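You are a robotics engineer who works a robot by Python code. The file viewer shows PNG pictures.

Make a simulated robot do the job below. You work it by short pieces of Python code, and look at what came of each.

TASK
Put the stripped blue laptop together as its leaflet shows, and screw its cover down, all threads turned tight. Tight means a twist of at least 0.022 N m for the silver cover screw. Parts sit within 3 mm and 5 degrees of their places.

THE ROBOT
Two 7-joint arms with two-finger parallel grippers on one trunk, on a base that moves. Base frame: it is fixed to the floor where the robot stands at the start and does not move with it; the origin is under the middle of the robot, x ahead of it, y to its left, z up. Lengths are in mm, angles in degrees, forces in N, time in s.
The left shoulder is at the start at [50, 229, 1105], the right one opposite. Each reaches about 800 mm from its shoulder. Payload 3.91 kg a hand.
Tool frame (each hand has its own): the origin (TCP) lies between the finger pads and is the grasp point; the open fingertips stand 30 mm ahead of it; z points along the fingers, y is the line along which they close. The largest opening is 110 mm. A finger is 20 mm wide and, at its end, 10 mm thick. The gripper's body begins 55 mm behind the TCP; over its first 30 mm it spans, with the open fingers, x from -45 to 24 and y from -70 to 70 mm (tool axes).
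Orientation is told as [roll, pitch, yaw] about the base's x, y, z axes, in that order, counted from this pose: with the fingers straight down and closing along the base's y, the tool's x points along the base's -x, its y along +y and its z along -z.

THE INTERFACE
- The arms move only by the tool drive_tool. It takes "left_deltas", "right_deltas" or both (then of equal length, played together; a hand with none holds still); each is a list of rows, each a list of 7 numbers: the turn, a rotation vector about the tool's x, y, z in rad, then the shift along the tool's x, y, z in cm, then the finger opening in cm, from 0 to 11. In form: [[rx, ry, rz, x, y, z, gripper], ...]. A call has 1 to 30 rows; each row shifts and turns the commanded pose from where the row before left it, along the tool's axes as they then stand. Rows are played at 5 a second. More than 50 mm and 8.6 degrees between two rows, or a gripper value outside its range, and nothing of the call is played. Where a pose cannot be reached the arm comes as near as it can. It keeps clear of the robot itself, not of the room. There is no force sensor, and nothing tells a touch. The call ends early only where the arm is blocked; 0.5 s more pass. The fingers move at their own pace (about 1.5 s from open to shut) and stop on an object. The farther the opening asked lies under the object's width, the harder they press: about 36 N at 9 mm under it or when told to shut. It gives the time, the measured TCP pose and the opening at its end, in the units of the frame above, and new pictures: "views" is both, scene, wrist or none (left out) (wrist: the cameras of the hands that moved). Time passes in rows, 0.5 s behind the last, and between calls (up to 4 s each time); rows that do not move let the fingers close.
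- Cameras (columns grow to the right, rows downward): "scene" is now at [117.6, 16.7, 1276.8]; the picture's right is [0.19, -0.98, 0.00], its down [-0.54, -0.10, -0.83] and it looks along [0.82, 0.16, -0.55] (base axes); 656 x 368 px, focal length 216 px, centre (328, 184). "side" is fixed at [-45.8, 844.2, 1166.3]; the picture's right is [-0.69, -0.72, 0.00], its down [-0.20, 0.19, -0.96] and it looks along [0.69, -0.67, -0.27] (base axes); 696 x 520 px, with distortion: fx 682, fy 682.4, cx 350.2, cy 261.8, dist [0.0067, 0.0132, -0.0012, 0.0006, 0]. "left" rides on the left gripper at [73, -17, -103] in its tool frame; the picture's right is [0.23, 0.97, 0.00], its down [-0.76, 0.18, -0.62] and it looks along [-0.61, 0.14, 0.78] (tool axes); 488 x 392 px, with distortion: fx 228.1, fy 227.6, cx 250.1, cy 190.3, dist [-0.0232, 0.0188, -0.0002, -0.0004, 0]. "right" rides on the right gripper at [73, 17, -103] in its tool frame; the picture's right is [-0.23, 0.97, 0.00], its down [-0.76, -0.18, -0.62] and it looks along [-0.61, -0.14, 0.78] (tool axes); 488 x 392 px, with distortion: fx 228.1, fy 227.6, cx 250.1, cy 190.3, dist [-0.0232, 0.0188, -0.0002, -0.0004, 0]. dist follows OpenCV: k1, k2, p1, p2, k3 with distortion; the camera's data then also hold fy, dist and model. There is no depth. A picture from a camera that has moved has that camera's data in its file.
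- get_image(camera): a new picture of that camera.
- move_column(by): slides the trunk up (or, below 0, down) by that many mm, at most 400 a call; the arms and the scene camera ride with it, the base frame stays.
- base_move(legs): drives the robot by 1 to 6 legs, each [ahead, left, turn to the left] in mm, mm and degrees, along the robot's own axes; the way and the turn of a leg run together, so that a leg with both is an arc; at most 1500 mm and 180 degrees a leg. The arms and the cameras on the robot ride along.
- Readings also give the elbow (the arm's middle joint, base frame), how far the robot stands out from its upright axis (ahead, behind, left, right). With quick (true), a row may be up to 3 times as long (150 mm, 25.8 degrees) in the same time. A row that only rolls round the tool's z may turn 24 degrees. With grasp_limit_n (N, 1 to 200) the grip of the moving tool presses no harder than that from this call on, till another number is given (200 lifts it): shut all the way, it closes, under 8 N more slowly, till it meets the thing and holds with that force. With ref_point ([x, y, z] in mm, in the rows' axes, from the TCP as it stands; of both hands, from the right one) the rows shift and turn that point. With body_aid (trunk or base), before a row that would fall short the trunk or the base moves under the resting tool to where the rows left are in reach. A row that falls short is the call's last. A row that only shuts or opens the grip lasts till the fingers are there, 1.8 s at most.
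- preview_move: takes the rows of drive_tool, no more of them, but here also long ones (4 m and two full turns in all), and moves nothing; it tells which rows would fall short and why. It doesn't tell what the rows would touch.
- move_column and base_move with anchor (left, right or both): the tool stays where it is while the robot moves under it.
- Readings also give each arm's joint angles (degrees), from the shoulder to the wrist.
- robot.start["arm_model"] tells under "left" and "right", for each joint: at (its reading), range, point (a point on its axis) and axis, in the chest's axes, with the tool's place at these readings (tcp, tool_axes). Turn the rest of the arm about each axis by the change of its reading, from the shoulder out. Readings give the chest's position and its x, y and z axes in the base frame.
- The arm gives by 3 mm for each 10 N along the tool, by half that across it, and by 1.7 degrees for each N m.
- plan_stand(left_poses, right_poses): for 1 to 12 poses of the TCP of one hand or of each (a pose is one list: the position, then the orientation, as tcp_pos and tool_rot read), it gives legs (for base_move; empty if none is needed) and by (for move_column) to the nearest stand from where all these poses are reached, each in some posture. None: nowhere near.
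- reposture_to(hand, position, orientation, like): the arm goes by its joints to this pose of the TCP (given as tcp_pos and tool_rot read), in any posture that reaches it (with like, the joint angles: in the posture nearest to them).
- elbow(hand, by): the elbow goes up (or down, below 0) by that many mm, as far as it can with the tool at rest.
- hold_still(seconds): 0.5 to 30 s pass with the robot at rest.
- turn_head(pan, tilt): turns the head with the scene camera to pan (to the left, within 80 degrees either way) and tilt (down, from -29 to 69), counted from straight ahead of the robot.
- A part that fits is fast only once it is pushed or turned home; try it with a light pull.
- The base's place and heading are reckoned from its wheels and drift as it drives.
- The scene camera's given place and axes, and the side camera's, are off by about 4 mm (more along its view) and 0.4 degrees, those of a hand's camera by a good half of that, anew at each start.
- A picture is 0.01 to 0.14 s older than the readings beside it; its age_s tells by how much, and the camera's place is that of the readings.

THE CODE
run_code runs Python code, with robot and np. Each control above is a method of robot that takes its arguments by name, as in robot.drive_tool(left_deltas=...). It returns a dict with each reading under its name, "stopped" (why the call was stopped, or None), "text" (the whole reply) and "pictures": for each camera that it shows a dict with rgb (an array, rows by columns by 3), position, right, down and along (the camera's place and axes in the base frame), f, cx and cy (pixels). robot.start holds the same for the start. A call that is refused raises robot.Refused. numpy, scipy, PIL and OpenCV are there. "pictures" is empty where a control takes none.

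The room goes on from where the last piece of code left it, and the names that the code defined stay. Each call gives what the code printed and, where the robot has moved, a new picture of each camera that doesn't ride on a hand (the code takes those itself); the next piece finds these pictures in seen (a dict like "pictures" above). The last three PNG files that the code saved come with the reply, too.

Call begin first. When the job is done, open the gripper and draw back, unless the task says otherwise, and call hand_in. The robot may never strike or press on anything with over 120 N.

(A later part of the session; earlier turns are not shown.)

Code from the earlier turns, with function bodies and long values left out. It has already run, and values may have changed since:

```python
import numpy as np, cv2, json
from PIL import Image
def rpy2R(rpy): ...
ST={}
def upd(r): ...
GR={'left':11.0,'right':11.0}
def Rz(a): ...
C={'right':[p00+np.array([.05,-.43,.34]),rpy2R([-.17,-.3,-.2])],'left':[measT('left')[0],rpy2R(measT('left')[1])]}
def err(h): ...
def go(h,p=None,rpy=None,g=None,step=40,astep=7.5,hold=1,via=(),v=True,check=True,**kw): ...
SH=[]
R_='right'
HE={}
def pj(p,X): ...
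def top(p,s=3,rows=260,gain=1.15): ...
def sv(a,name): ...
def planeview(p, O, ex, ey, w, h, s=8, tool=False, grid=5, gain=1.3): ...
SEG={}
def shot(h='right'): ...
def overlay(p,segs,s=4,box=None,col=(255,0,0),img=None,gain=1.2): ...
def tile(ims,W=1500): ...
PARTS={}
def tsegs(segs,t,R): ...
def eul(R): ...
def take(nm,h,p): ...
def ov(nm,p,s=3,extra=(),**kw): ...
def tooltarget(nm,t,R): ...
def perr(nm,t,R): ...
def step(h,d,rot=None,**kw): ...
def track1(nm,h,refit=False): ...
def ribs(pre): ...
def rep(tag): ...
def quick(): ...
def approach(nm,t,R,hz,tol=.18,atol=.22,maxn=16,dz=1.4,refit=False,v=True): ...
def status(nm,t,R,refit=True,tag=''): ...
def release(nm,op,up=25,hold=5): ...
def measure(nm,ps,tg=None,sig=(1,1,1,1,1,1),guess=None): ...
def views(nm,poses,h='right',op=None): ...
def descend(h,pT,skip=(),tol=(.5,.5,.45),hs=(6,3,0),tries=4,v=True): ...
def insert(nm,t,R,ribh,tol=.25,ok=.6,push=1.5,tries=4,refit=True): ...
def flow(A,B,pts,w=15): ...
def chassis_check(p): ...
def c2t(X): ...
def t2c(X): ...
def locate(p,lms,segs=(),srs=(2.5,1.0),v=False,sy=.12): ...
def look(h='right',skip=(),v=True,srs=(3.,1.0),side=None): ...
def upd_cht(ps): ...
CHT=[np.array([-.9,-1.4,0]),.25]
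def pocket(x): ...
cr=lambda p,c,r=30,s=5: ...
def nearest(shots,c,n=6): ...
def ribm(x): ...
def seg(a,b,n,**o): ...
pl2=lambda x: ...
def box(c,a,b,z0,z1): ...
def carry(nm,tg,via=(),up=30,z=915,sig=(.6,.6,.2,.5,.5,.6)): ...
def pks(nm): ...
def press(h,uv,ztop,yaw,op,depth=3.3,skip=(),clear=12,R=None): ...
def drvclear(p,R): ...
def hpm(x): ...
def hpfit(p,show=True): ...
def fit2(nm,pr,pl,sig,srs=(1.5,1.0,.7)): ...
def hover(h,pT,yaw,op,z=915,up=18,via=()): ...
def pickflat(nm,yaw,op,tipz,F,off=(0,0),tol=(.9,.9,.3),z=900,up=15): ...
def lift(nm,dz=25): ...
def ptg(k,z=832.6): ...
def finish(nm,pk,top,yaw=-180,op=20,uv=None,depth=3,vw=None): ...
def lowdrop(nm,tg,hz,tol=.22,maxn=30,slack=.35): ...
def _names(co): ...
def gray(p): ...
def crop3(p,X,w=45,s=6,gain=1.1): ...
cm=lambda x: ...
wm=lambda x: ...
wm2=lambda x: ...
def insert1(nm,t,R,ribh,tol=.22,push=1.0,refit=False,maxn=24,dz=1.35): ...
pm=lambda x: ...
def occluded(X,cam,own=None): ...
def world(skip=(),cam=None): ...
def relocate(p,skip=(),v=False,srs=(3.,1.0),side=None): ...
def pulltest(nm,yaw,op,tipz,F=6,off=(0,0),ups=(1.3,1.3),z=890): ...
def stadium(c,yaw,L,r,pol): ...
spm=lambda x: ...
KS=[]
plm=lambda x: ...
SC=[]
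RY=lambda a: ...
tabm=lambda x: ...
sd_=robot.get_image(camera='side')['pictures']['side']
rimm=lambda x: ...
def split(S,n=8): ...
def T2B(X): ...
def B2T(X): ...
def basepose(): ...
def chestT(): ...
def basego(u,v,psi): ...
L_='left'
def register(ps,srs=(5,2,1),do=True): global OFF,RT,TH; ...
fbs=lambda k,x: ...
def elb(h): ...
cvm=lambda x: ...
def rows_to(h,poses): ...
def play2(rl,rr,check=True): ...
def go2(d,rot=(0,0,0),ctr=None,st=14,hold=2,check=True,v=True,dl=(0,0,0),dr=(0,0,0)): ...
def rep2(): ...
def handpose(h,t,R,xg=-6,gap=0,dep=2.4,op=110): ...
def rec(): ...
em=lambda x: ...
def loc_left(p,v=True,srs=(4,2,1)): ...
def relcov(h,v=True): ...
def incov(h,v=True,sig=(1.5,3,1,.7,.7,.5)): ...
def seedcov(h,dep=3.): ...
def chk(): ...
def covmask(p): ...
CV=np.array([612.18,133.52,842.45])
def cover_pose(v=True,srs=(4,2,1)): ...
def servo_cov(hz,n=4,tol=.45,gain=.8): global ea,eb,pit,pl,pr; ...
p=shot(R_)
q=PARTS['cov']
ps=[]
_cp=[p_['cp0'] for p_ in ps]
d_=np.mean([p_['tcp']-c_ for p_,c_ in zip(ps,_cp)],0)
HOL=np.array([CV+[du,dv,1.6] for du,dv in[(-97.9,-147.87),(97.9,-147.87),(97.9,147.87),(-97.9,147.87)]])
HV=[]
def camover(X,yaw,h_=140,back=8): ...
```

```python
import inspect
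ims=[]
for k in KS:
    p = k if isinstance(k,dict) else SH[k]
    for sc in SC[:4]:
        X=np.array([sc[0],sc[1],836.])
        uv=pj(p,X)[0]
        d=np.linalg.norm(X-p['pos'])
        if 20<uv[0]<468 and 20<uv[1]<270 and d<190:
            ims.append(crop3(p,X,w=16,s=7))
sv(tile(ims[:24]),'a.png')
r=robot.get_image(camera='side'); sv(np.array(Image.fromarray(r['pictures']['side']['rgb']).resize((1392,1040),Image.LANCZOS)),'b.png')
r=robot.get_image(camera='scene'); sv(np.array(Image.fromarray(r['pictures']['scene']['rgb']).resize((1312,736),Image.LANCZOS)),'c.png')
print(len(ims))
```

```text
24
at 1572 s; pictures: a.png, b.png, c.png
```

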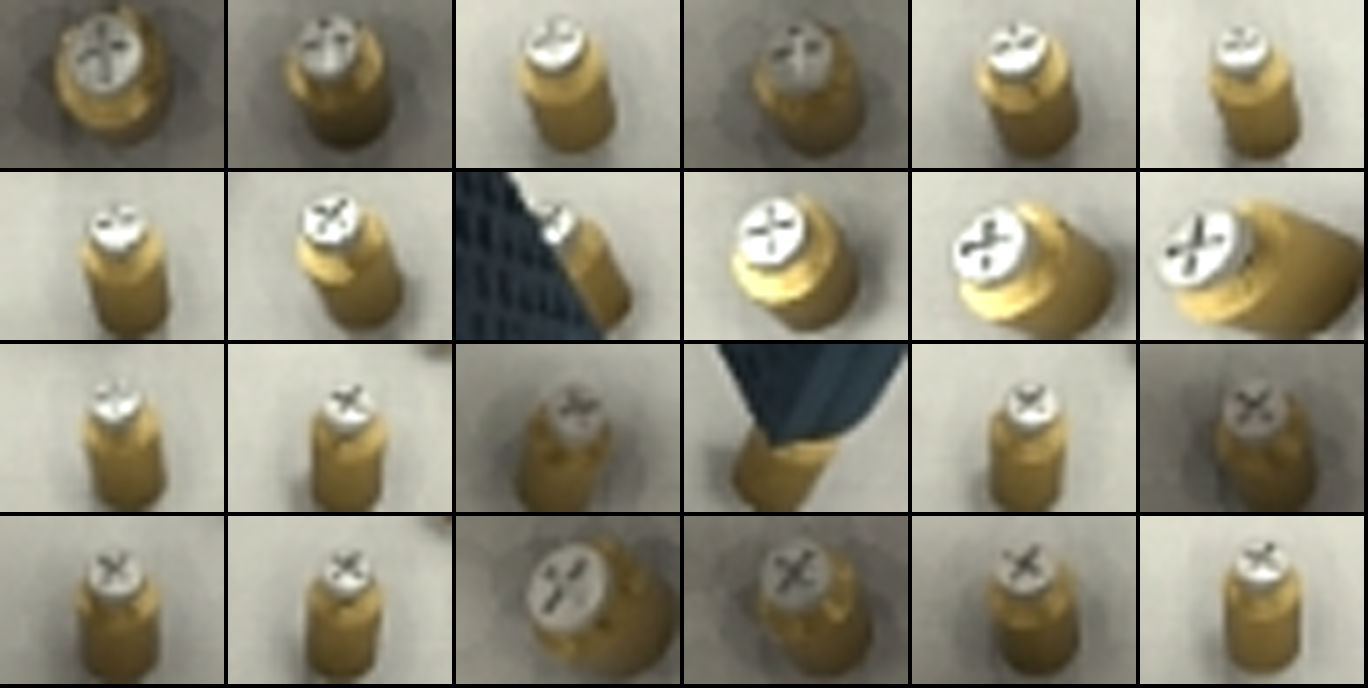

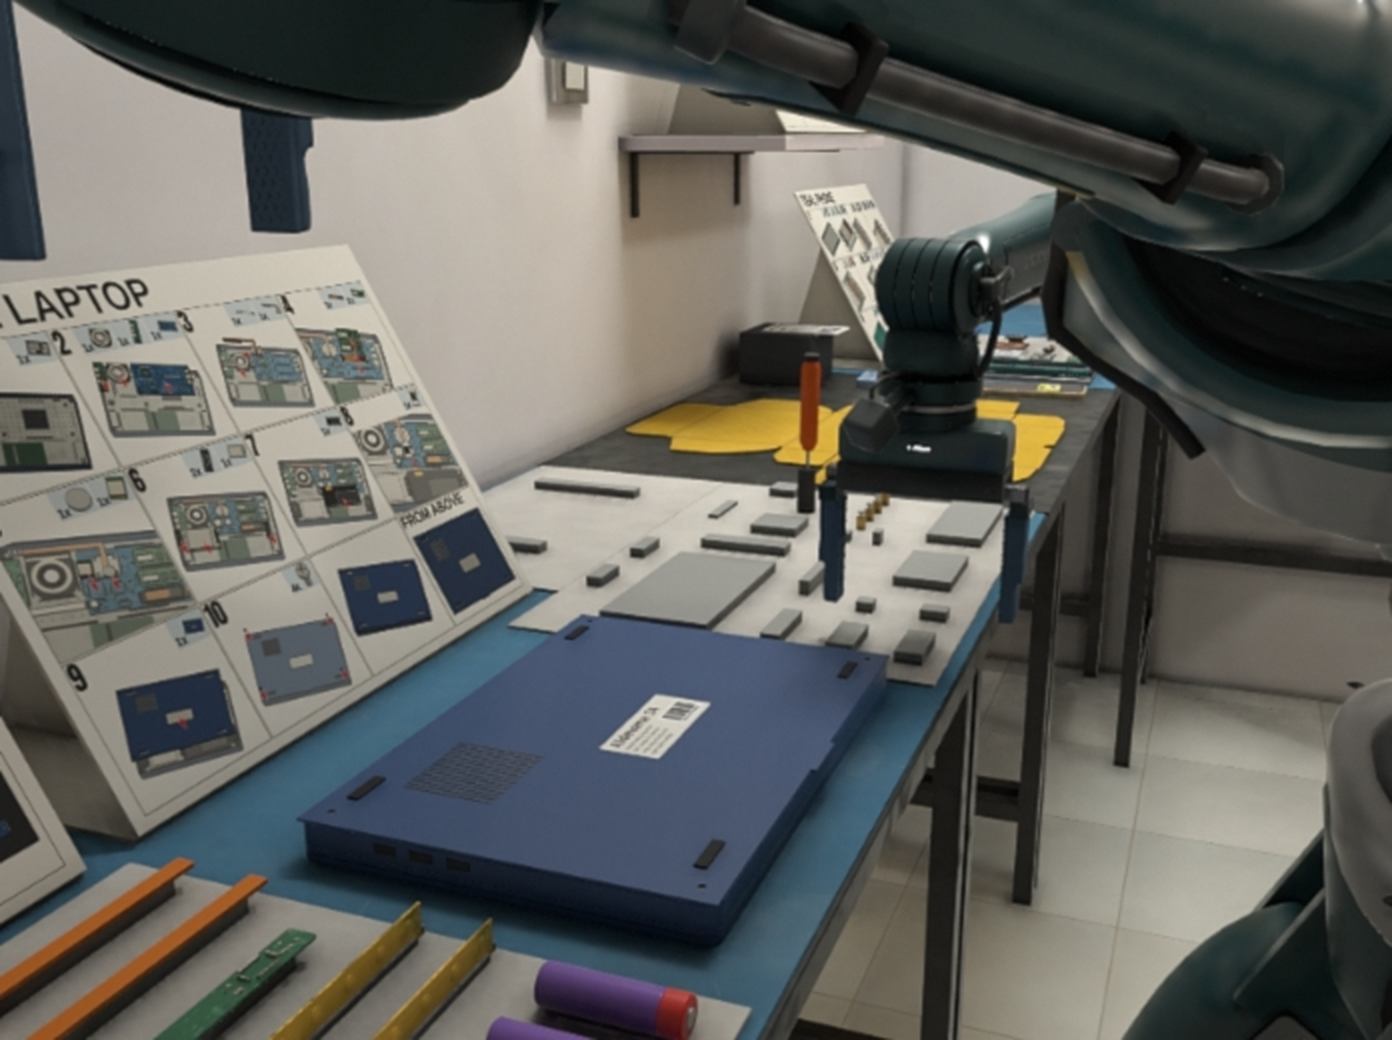

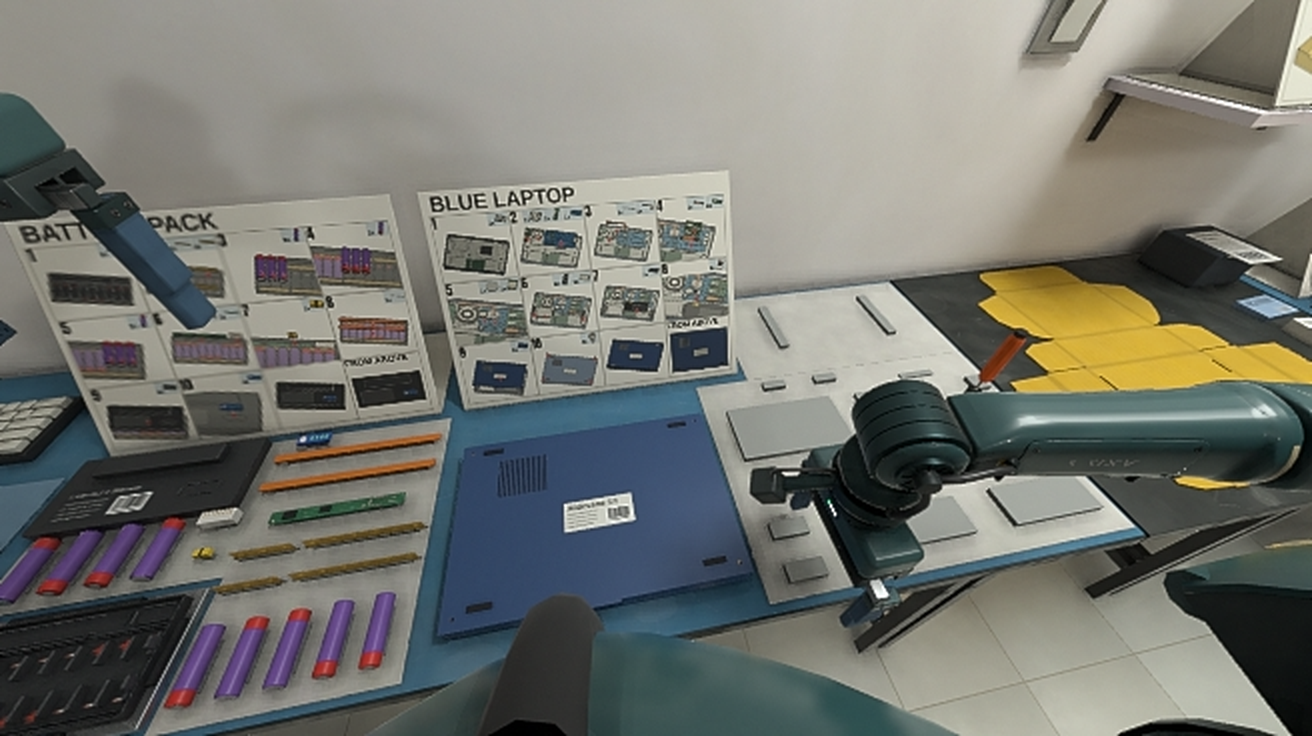

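View /workdir/runs/start0/p10.png

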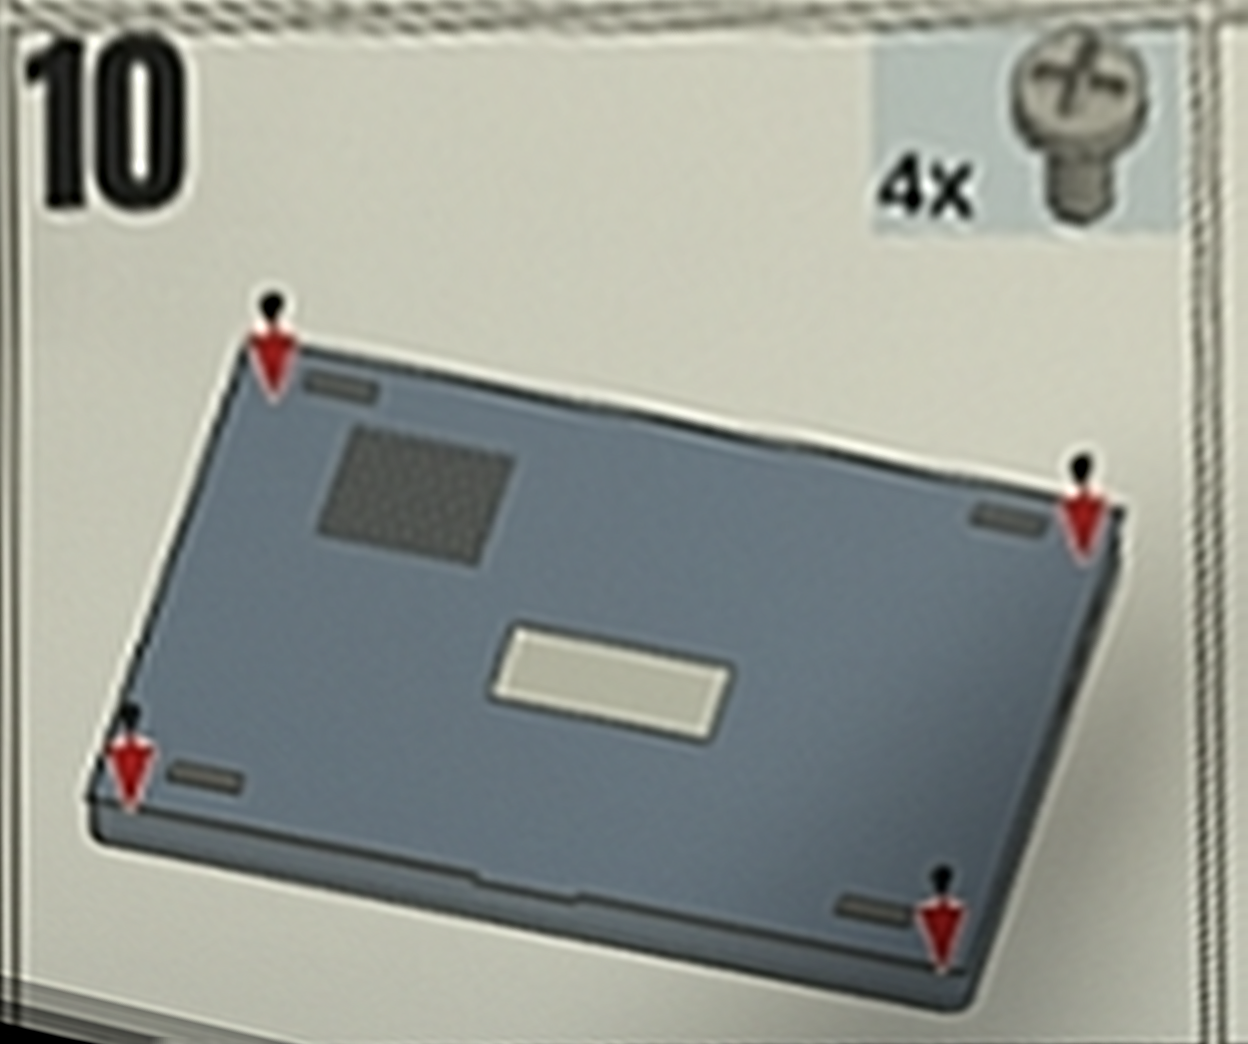

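View /workdir/runs/start0/p11.png

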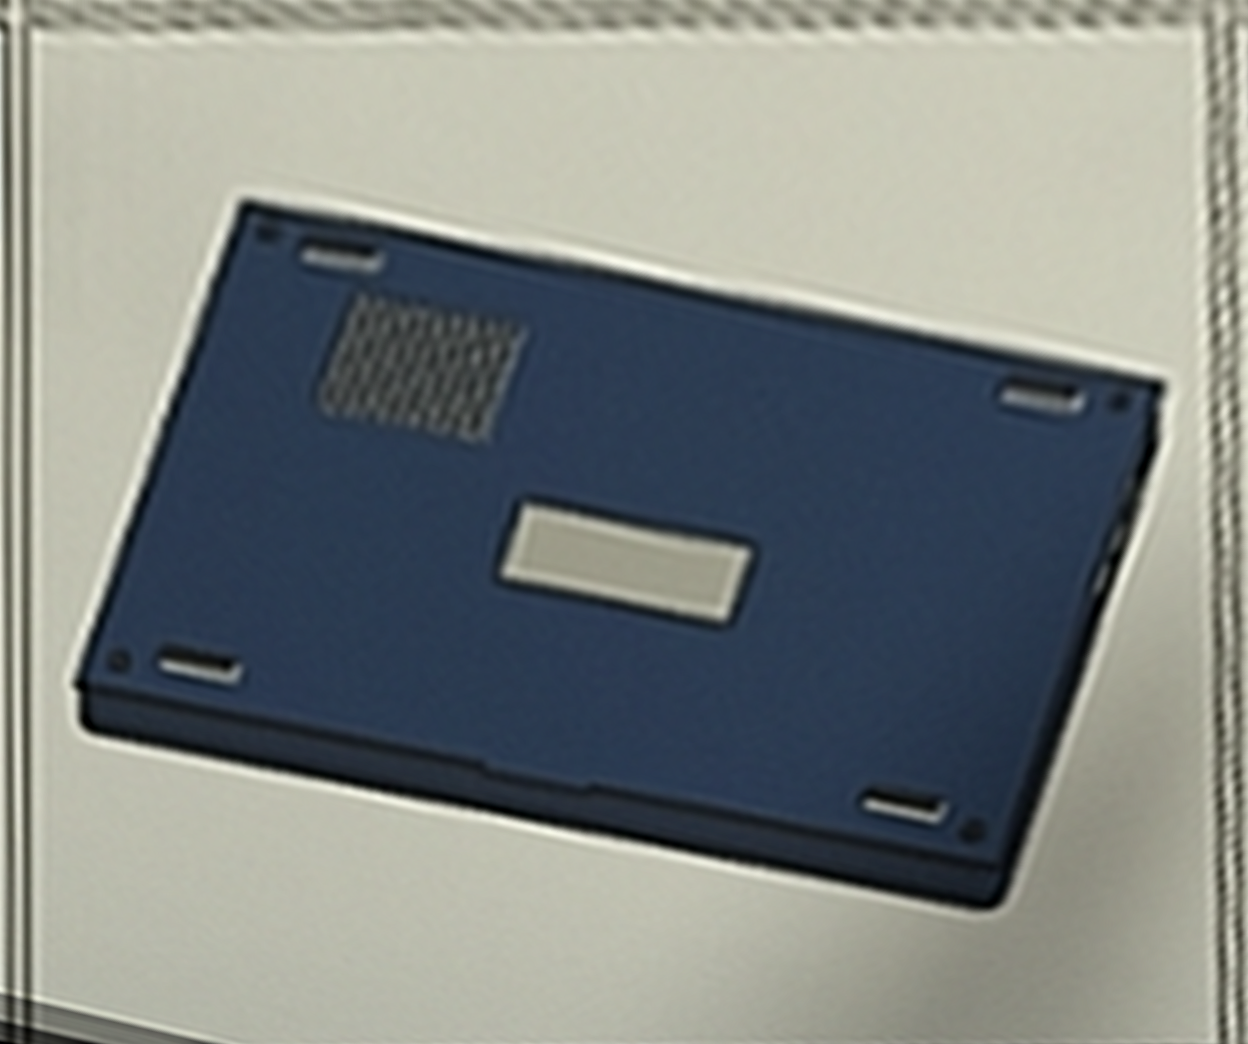

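```python
print(basepose(), elb(L_), elb(R_))
print({k:v for k,v in ST.items() if k not in('text','pictures')})
```

```text
(array([230.58, 124.48,   0.  ]), np.float64(-0.40267401698615046)) [ 442.  614. 1215.] [ 408. -384. 1107.]
{'stopped': None, 'time': 1572.3, 'left_tcp_pos': [391.3, 664.9, 1160.3], 'left_tool_rot': [-0.4, -0.1, 25.9], 'left_opening': 109.9, 'left_joint angles': [105.8, 61.7, -75.2, 104.0, 105.6, -115.3, 47.2], 'left_elbow': [134.6, 743.8, 1215.3], 'right_tcp_pos': [497.5, 124.7, 881.3], 'right_tool_rot': [0.0, -0.3, -64.1], 'right_opening': 109.9, 'right_joint angles': [65.8, 67.3, -89.5, 142.1, -113.2, 84.3, -14.4], 'right_elbow': [537.2, -170.2, 1107.3], 'trunk travel left (down, up)': [-388.0, 115.0], 'robot x, y, heading': [156.2, 211.2, 25.3], 'stands out': [452.0, 295.0, 560.0, 563.0], 'chest position': [160.5, 211.7, 1165.4], 'chest axes': [[0.9025, 0.4308, -0.0002], [-0.4308, 0.9025, -0.0001], [0.0001, 0.0002, 1.0]], 'head pan, tilt': [-10.1, 45.0], 'arm_model': {'left': {'at': [-20.65, 128.63, 37.18, 109.96, 127.17, -87.22, 38.54], 'range': [[-66.0, 170.0], [-23.0, 147.0], [-147.0, 147.0], [2.0, 144.0], [-164.0, 164.0], [-115.0, 115.0], [-172.0, 172.0]], 'point': [[50.0, 164.6, 0.0], [50.0, 229.0, 0.0], [70.5, 301.7, 54.3], [136.5, 463.6, 184.3], [221.9, 416.1, 191.8], [381.5, 289.4, 181.9], [381.5, 289.4, 126.9]], 'axis': [[0.0, -1.0, 0.0], [0.9358, 0.0, -0.3526], [-0.2201, -0.7812, -0.5842], [0.346, 0.4974, -0.7956], [-0.7822, 0.6212, 0.0482], [-0.622, -0.783, -0.0006], [-0.0006, -0.0003, 1.0]], 'slides': [False, False, False, False, False, False, False], 'tcp': [381.6, 289.4, -8.1], 'tool_axes': [[-1.0, -0.0014, -0.0006], [-0.0014, 1.0, 0.0003], [0.0006, 0.0003, -1.0]]}, 'right': {'at': [112.1, 22.74, -72.37, 88.99, -67.98, 115.16, -105.54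], 'range': [[-66.0, 170.0], [-23.0, 147.0], [-147.0, 147.0], [2.0, 144.0], [-164.0, 164.0], [-115.0, 115.0], [-172.0, 172.0]], 'point': [[50.0, -164.6, 0.0], [50.0, -229.0, 0.0], [129.5, -264.9, 32.3], [319.5, -331.2, 115.9], [359.7, -255.6, 163.5], [409.2, -77.7, 250.3], [409.2, -77.7, 195.3]], 'axis': [[0.0, -1.0, 0.0], [0.3762, 0.0, -0.9266], [0.8545, -0.3865, 0.3469], [-0.467, -0.2794, 0.839], [0.2424, 0.872, 0.4253], [-0.9635, 0.2678, -0.0001], [0.0001, 0.0001, -1.0]], 'slides': [False, False, False, False, False, False, False], 'tcp': [409.2, -77.7, 60.3], 'tool_axes': [[-1.0, 0.0, -0.0001], [0.0, 1.0, 0.0001], [0.0001, 0.0001, -1.0]]}}, "left joints allow a turn about the tool's z of": [220.0, -120.0], "right joints allow a turn about the tool's z of": [190.0, -160.0]}
at 1572 s; pictures: none, as the robot has not moved
```

```python
print(len(HV), HOL)
HV2=[]
def holeshot(i,yaw,h_=142,back=6):
    X=c2t([HOL[i][0],HOL[i][1],844.05]); P=camover(X,yaw,h_,back)
    go(R_,P,[0,0,yaw],hold=3,v=True); p=look(R_,side='ch'); p['hole']=i; HV2.append(p); return p
step(R_,[0,0,10])
holeshot(0,-90); holeshot(1,-90)
ims=[planeview(p,[HOL[p['hole']][0]+15,HOL[p['hole']][1]+15,844.05],[0,-1,0],[-1,0,0],30,30,s=20,grid=0,gain=1.6) for p in HV2]
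sv(tile(ims),'a.png'); sv(top(HV2[-1]),'b.png')
```

```text
1 [[514.28 -14.35 844.05]
 [710.08 -14.35 844.05]
 [710.08 281.39 844.05]
 [514.28 281.39 844.05]]
r cmd [498.7 -94.1 885.4] [  0.   0. -90.] err [ 1.8 -0.4 -2.9] [-0.3  0.1  0.2] open 109.9 J [  66   65  -89  142 -113   85  -13] t 1573.8
  loc ch [500.78 -92.23 883.57] -prior [ 0.71  0.71 -0.11] [ 0.   -0.   -0.01] sd [0.44 0.18 1.49] n (0, 9) med 0.10
r cmd [694.5 -93.5 885.4] [  0.   0. -90.] err [ 0.9 -2.7 -0.6] [-0.3 -0.   0.2] open 109.9 J [  73   47  -84  100 -103   86  -38] t 1575.7
  loc ch [695.32 -94.45 885.02] -prior [ 0.   -0.17 -0.04] [-0.    0.    0.22] sd [1.5  0.12 1.5 ] n (0, 25) med 0.26
at 1576 s; pictures: scene, side, a.png, b.png
```

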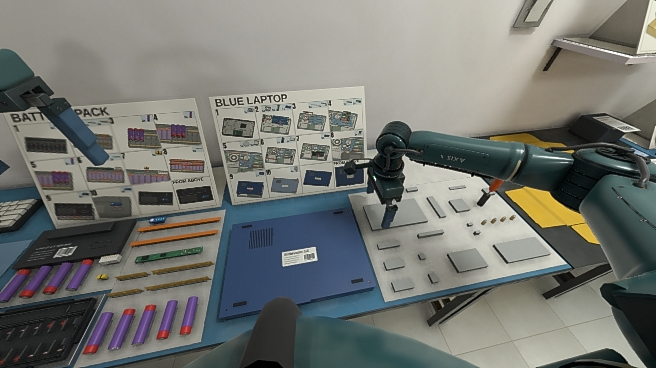

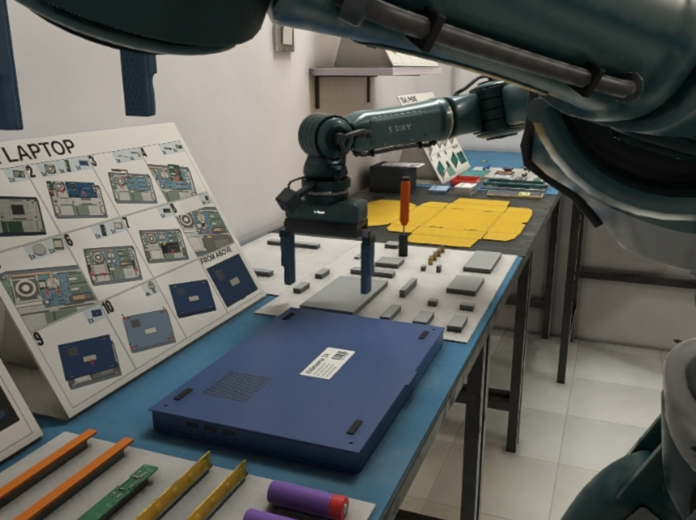

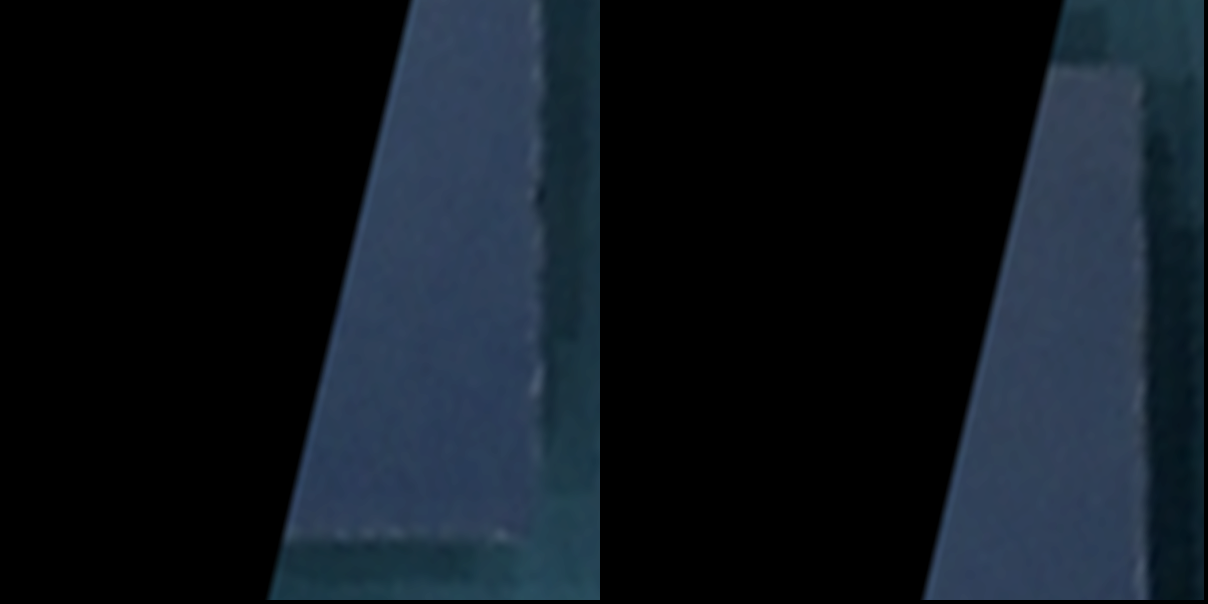

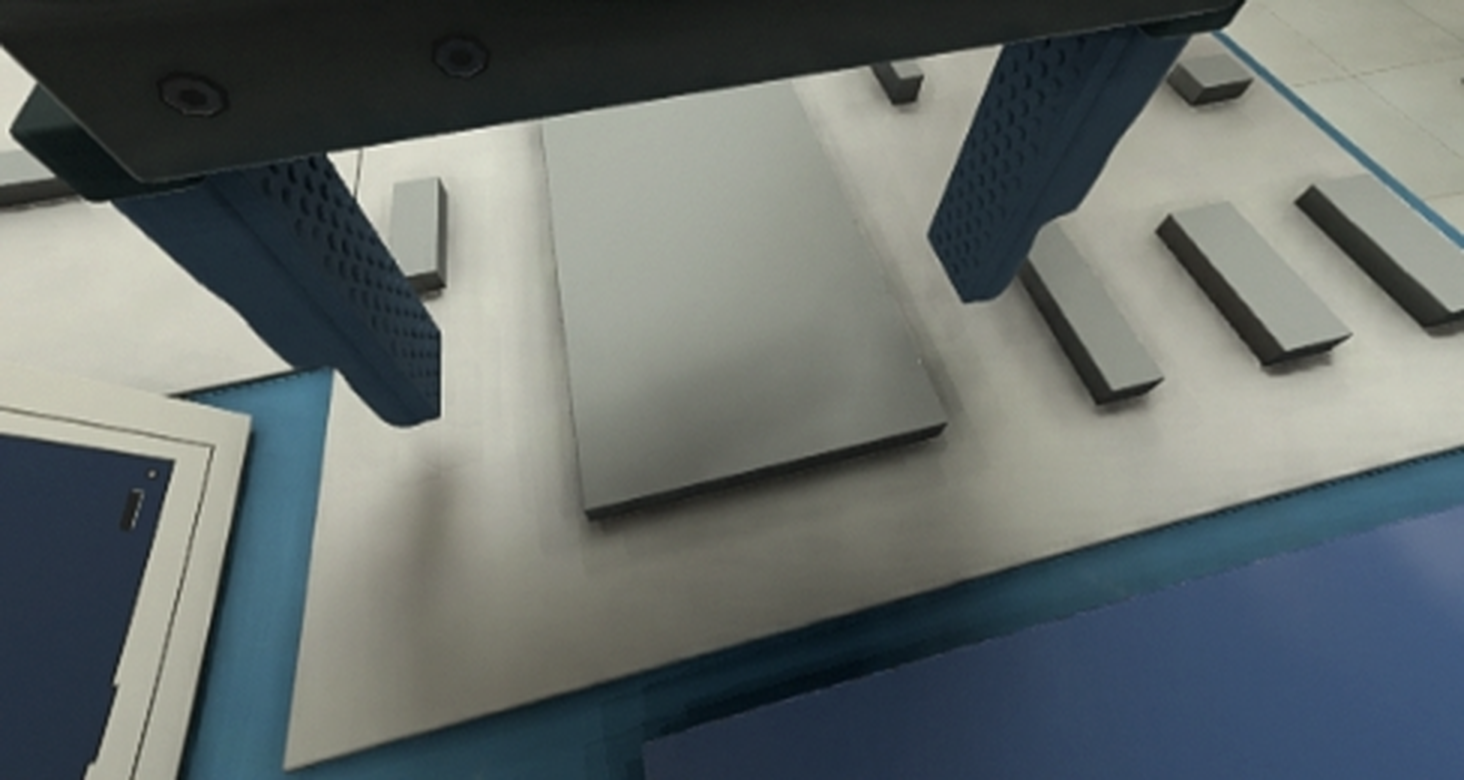

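```python
HV2=[]
holeshot(1,-90,142,-10); holeshot(0,-90,144,-10)
def holeview(p,w=16,s=24,gain=2.0):
    H=HOL[p['hole']]; return planeview(p,[H[0]+w/2,H[1]+w/2,844.05],[0,-1,0],[-1,0,0],w,w,s=s,grid=0,gain=gain)
holeshot(3,-90,142,-10)
sv(tile([holeview(p) for p in HV2]),'a.png'); sv(top(HV2[-1]),'b.png')
```

```text
r cmd [694.5 -77.5 885.4] [  0.   0. -90.] err [ 1.3 -3.3 -1.9] [-0.3 -0.   0.1] open 109.9 J [  73   45  -84  100 -103   86  -35] t 1576.5
  loc ch [695.49 -78.77 884.86] -prior [-0.12 -0.1   0.58] [0.  0.  0.2] sd [0.23 0.23 1.43] n (0, 29) med 0.22
r cmd [498.7 -78.1 887.4] [  0.   0. -90.] err [-0.6 -0.6 -3.3] [-0.4 -0.1  0.2] open 109.9 J [  66   62  -89  142 -113   87   -9] t 1578.2
  loc ch [499.12 -77.51 884.84] -prior [ 0.43 -0.46 -0.6 ] [-0.    0.    0.13] sd [0.17 0.13 1.12] n (1, 26) med 0.30
r cmd [497.7 217.6 885.4] [  0.   0. -90.] err [-0.2  0.9 -0.6] [-0.4 -0.1  0.2] open 109.9 J [  67   -3  -90  106 -112   97   17] t 1580.8
  loc ch [498.39 220.62 885.28] -prior [-0.52  1.01  0.22] [ 0.01  0.03 -0.05] sd [0.12 0.15 0.28] n (3, 29) med 0.85
at 1581 s; pictures: scene, side, a.png, b.png
```

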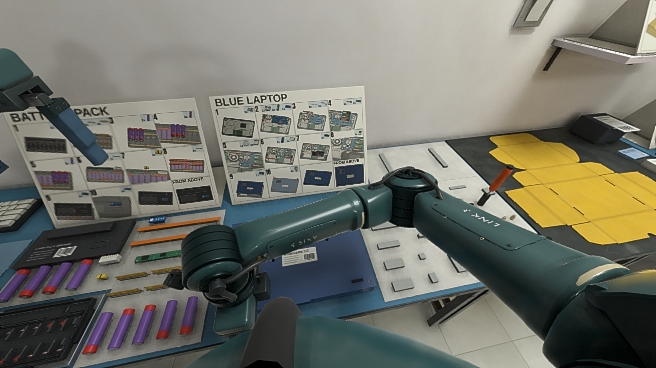

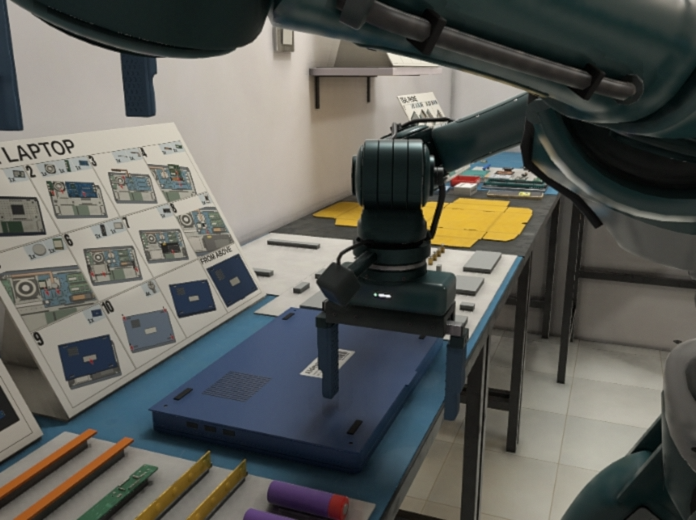

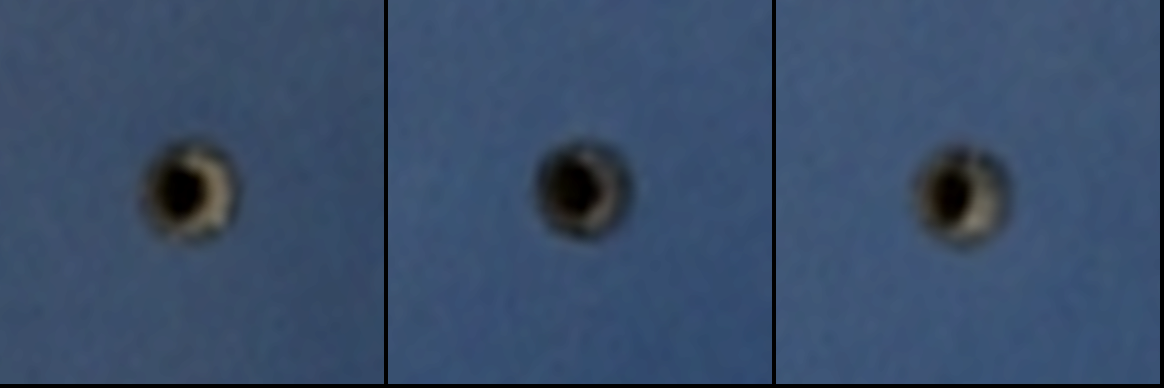

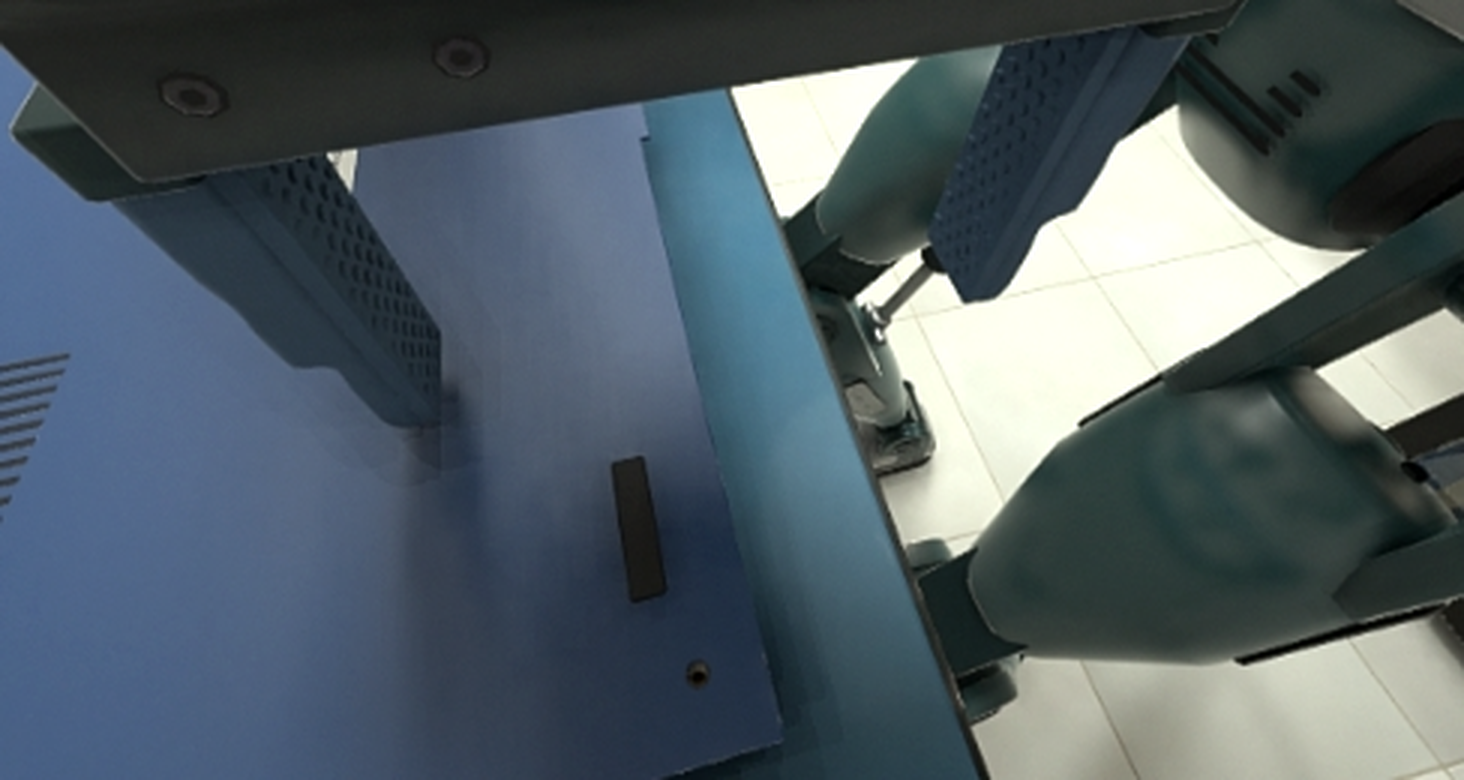

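```python
step(R_,[0,0,6])
try:
    holeshot(2,-90,142,-10)
except Exception as e: print(e)
sv(tile([holeview(p) for p in HV2]),'a.png')
go(R_,[612,120,890],[0,0,-90],g=4,hold=6)
p=press(R_,np.array([612.2,133.5]),844.05,-90,4,depth=4.6)
sv(top(p),'b.png')
```

```text
r cmd [693.5 218.3 885.4] [  0.   0. -90.] err [ 1.6 -0.4 -2.8] [-0.4 -0.   0.2] open 109.9 J [  74   -5  -86   66 -107   89  -19] t 1583.1
  loc ch [696.59 218.58 884.31] -prior [ 0.77 -0.22  0.57] [-0.01 -0.13  0.08] sd [0.1  0.12 0.2 ] n (3, 63) med 0.47
r cmd [612. 120. 890.] [  0.   0. -90.] err [ 0.5 -1.6 -2.5] [-0.4  0.  -0. ] open 3.3 J [  71   17  -86  104 -108   94   -5] t 1585.2
  press: tips at z 844.18 (top 844.05) xy [0.19 0.66] force ~16 N (17, 44)
at 1589 s; pictures: scene, side, a.png, b.png
```

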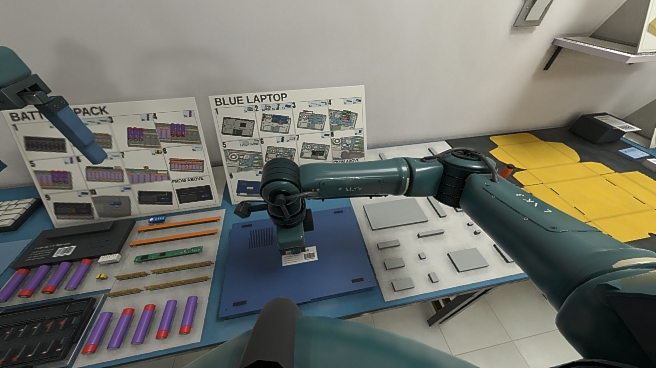

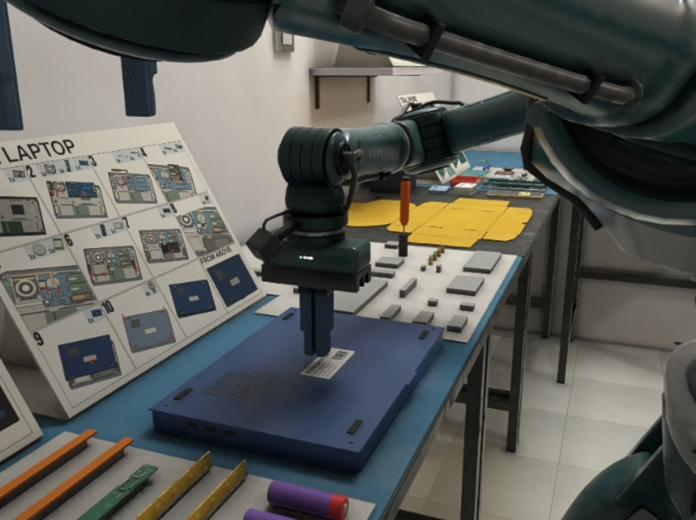

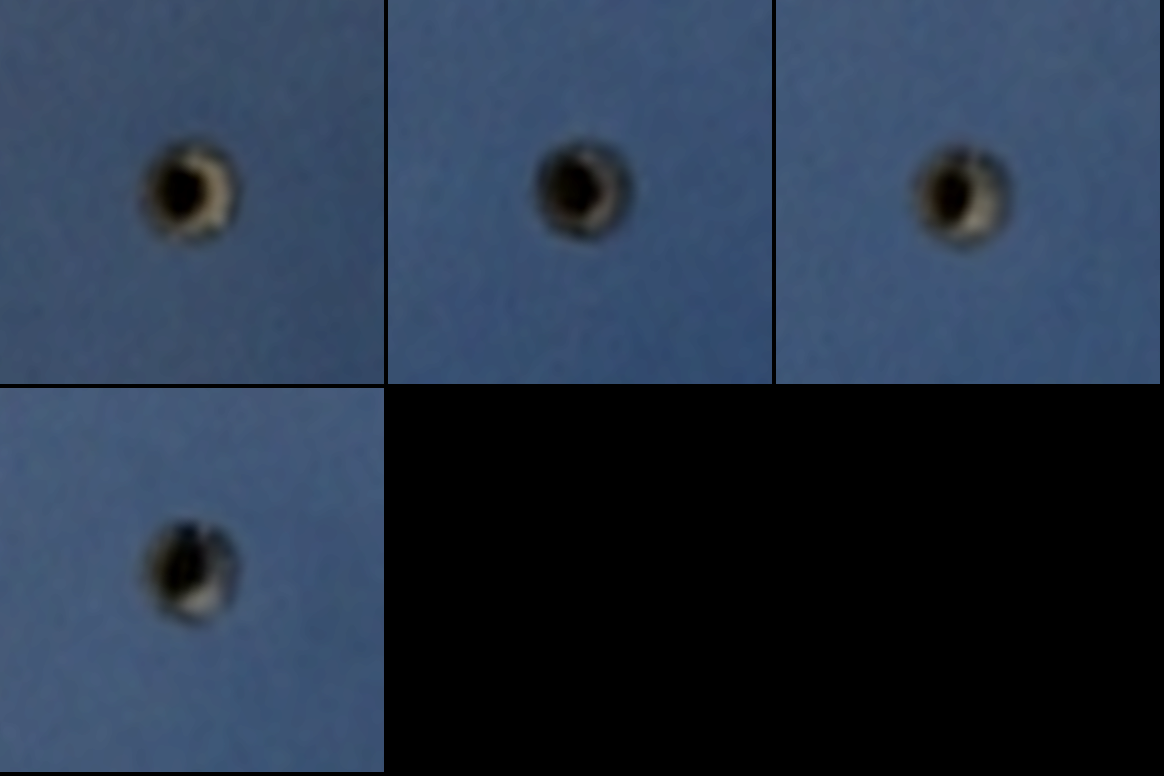

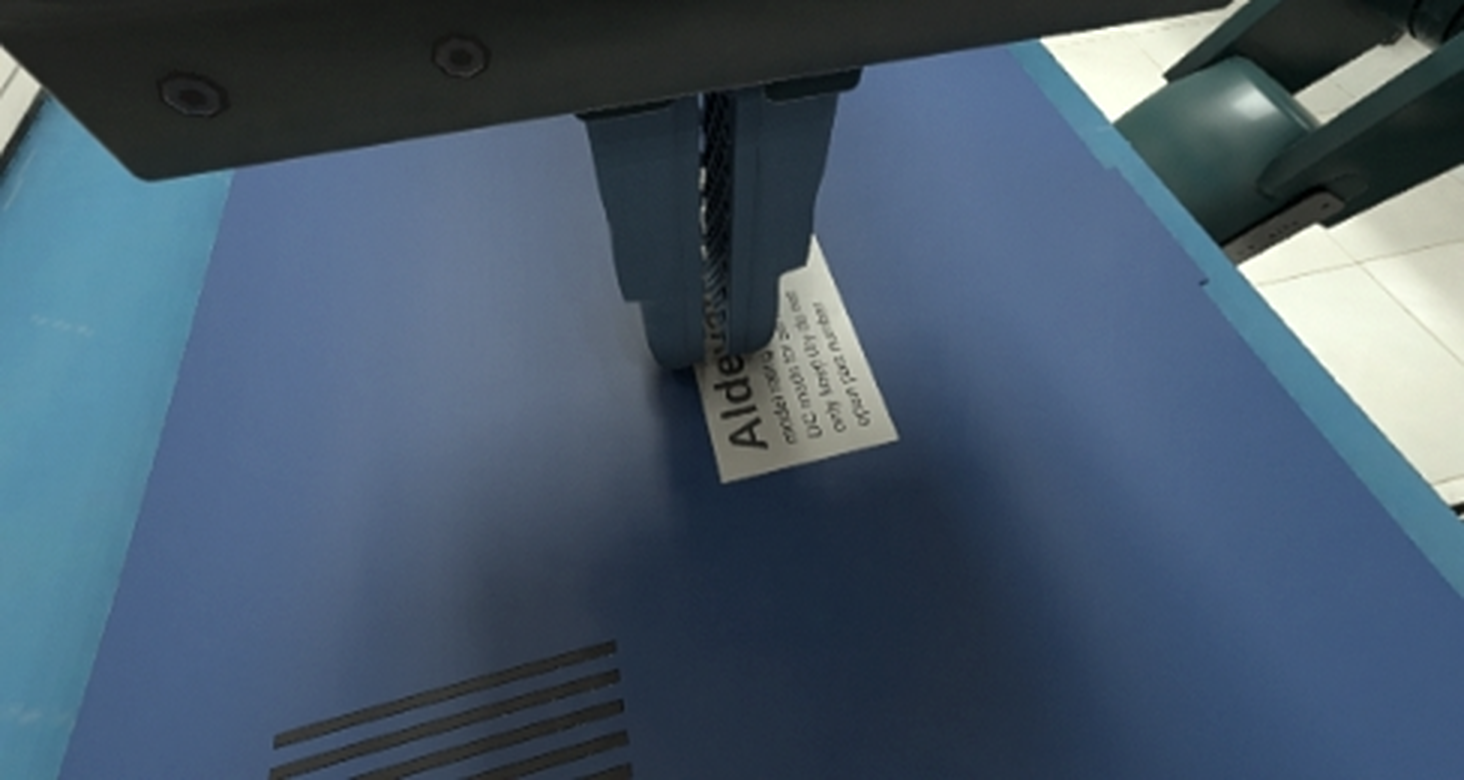

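```python
n0=len(HV2)
go(R_,C[R_][0]+[0,0,2],g=60,hold=1,v=False)
holeshot(2,-90,143,-10); holeshot(2,-180,143,-10); holeshot(3,-90,143,-10); holeshot(0,-90,145,-10); holeshot(1,-90,143,-10); holeshot(1,-180,143,-10)
sv(tile([holeview(p) for p in HV2[n0:]],1200),'a.png'); sv(top(HV2[-1]),'b.png')
```

```text
r cmd [693.5 218.3 886.4] [  0.   0. -90.] err [-1.7 -1.4 -3.1] [-0.3 -0.   0.2] open 60.3 J [  74   -5  -85   67 -107   90  -19] t 1591.2
  loc ch [693.14 218.6  883.9 ] -prior [-0.67  0.36 -0.66] [ 0.01 -0.11  0.16] sd [0.14 0.12 0.32] n (1, 60) med 0.50
r cmd [646.2 295.7 886.4] [  -0.    0. -180.] err [ 1.4 -0.5 -3.4] [-0.2  0.1 -0. ] open 60.3 J [  68  -19  -79   59 -117   94   75] t 1594.3
  loc ch [648.55 296.02 883.42] -prior [-0.06 -0.33 -0.96] [-0.25  0.05 -0.1 ] sd [0.11 0.08 0.12] n (22, 78) med 0.31
r cmd [497.7 217.6 886.4] [  0.   0. -90.] err [ 1.1 -1.6 -3.4] [-0.1 -0.1  0.1] open 60.3 J [  69   -2  -92  106 -110   95   18] t 1597.4
  loc ch [500.01 218.48 884.44] -prior [0.31 0.39 0.06] [-0.02  0.07 -0.03] sd [0.09 0.13 0.24] n (7, 38) med 0.49
r cmd [498.7 -78.1 888.4] [  0.   0. -90.] err [-0.8 -1.8 -1.5] [-0.1 -0.1  0.1] open 60.3 J [  69   62  -92  142 -113   85   -9] t 1599.7
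  loc ch [498.09 -78.33 886.56] -prior [-0.47 -0.61 -0.96] [-0.  0. -0.] sd [0.17 0.15 1.05] n (1, 28) med 0.29
r cmd [694.5 -77.5 886.4] [  0.   0. -90.] err [-0.9  0.4 -2.3] [-0.1 -0.   0.1] open 60.3 J [  75   45  -87  100 -102   84  -35] t 1601.4
  loc ch [695.03 -76.42 885.29] -prior [0.73 0.01 0.25] [0.   0.   0.16] sd [0.2  0.2  1.23] n (0, 28) med 0.23
r cmd [647.2  -0.1 886.4] [  -0.    0. -180.] err [ 0.2 -0.1 -1.9] [-0.2  0.1  0.1] open 60.3 J [  70   36  -83  108 -107   90   70] t 1604.5
  loc ch [647.43   1.06 884.62] -prior [-0.44  0.26 -0.66] [-0.13 -0.03  0.03] sd [0.11 0.09 0.2 ] n (28, 62) med 0.32
at 1605 s; pictures: scene, side, a.png, b.png
```

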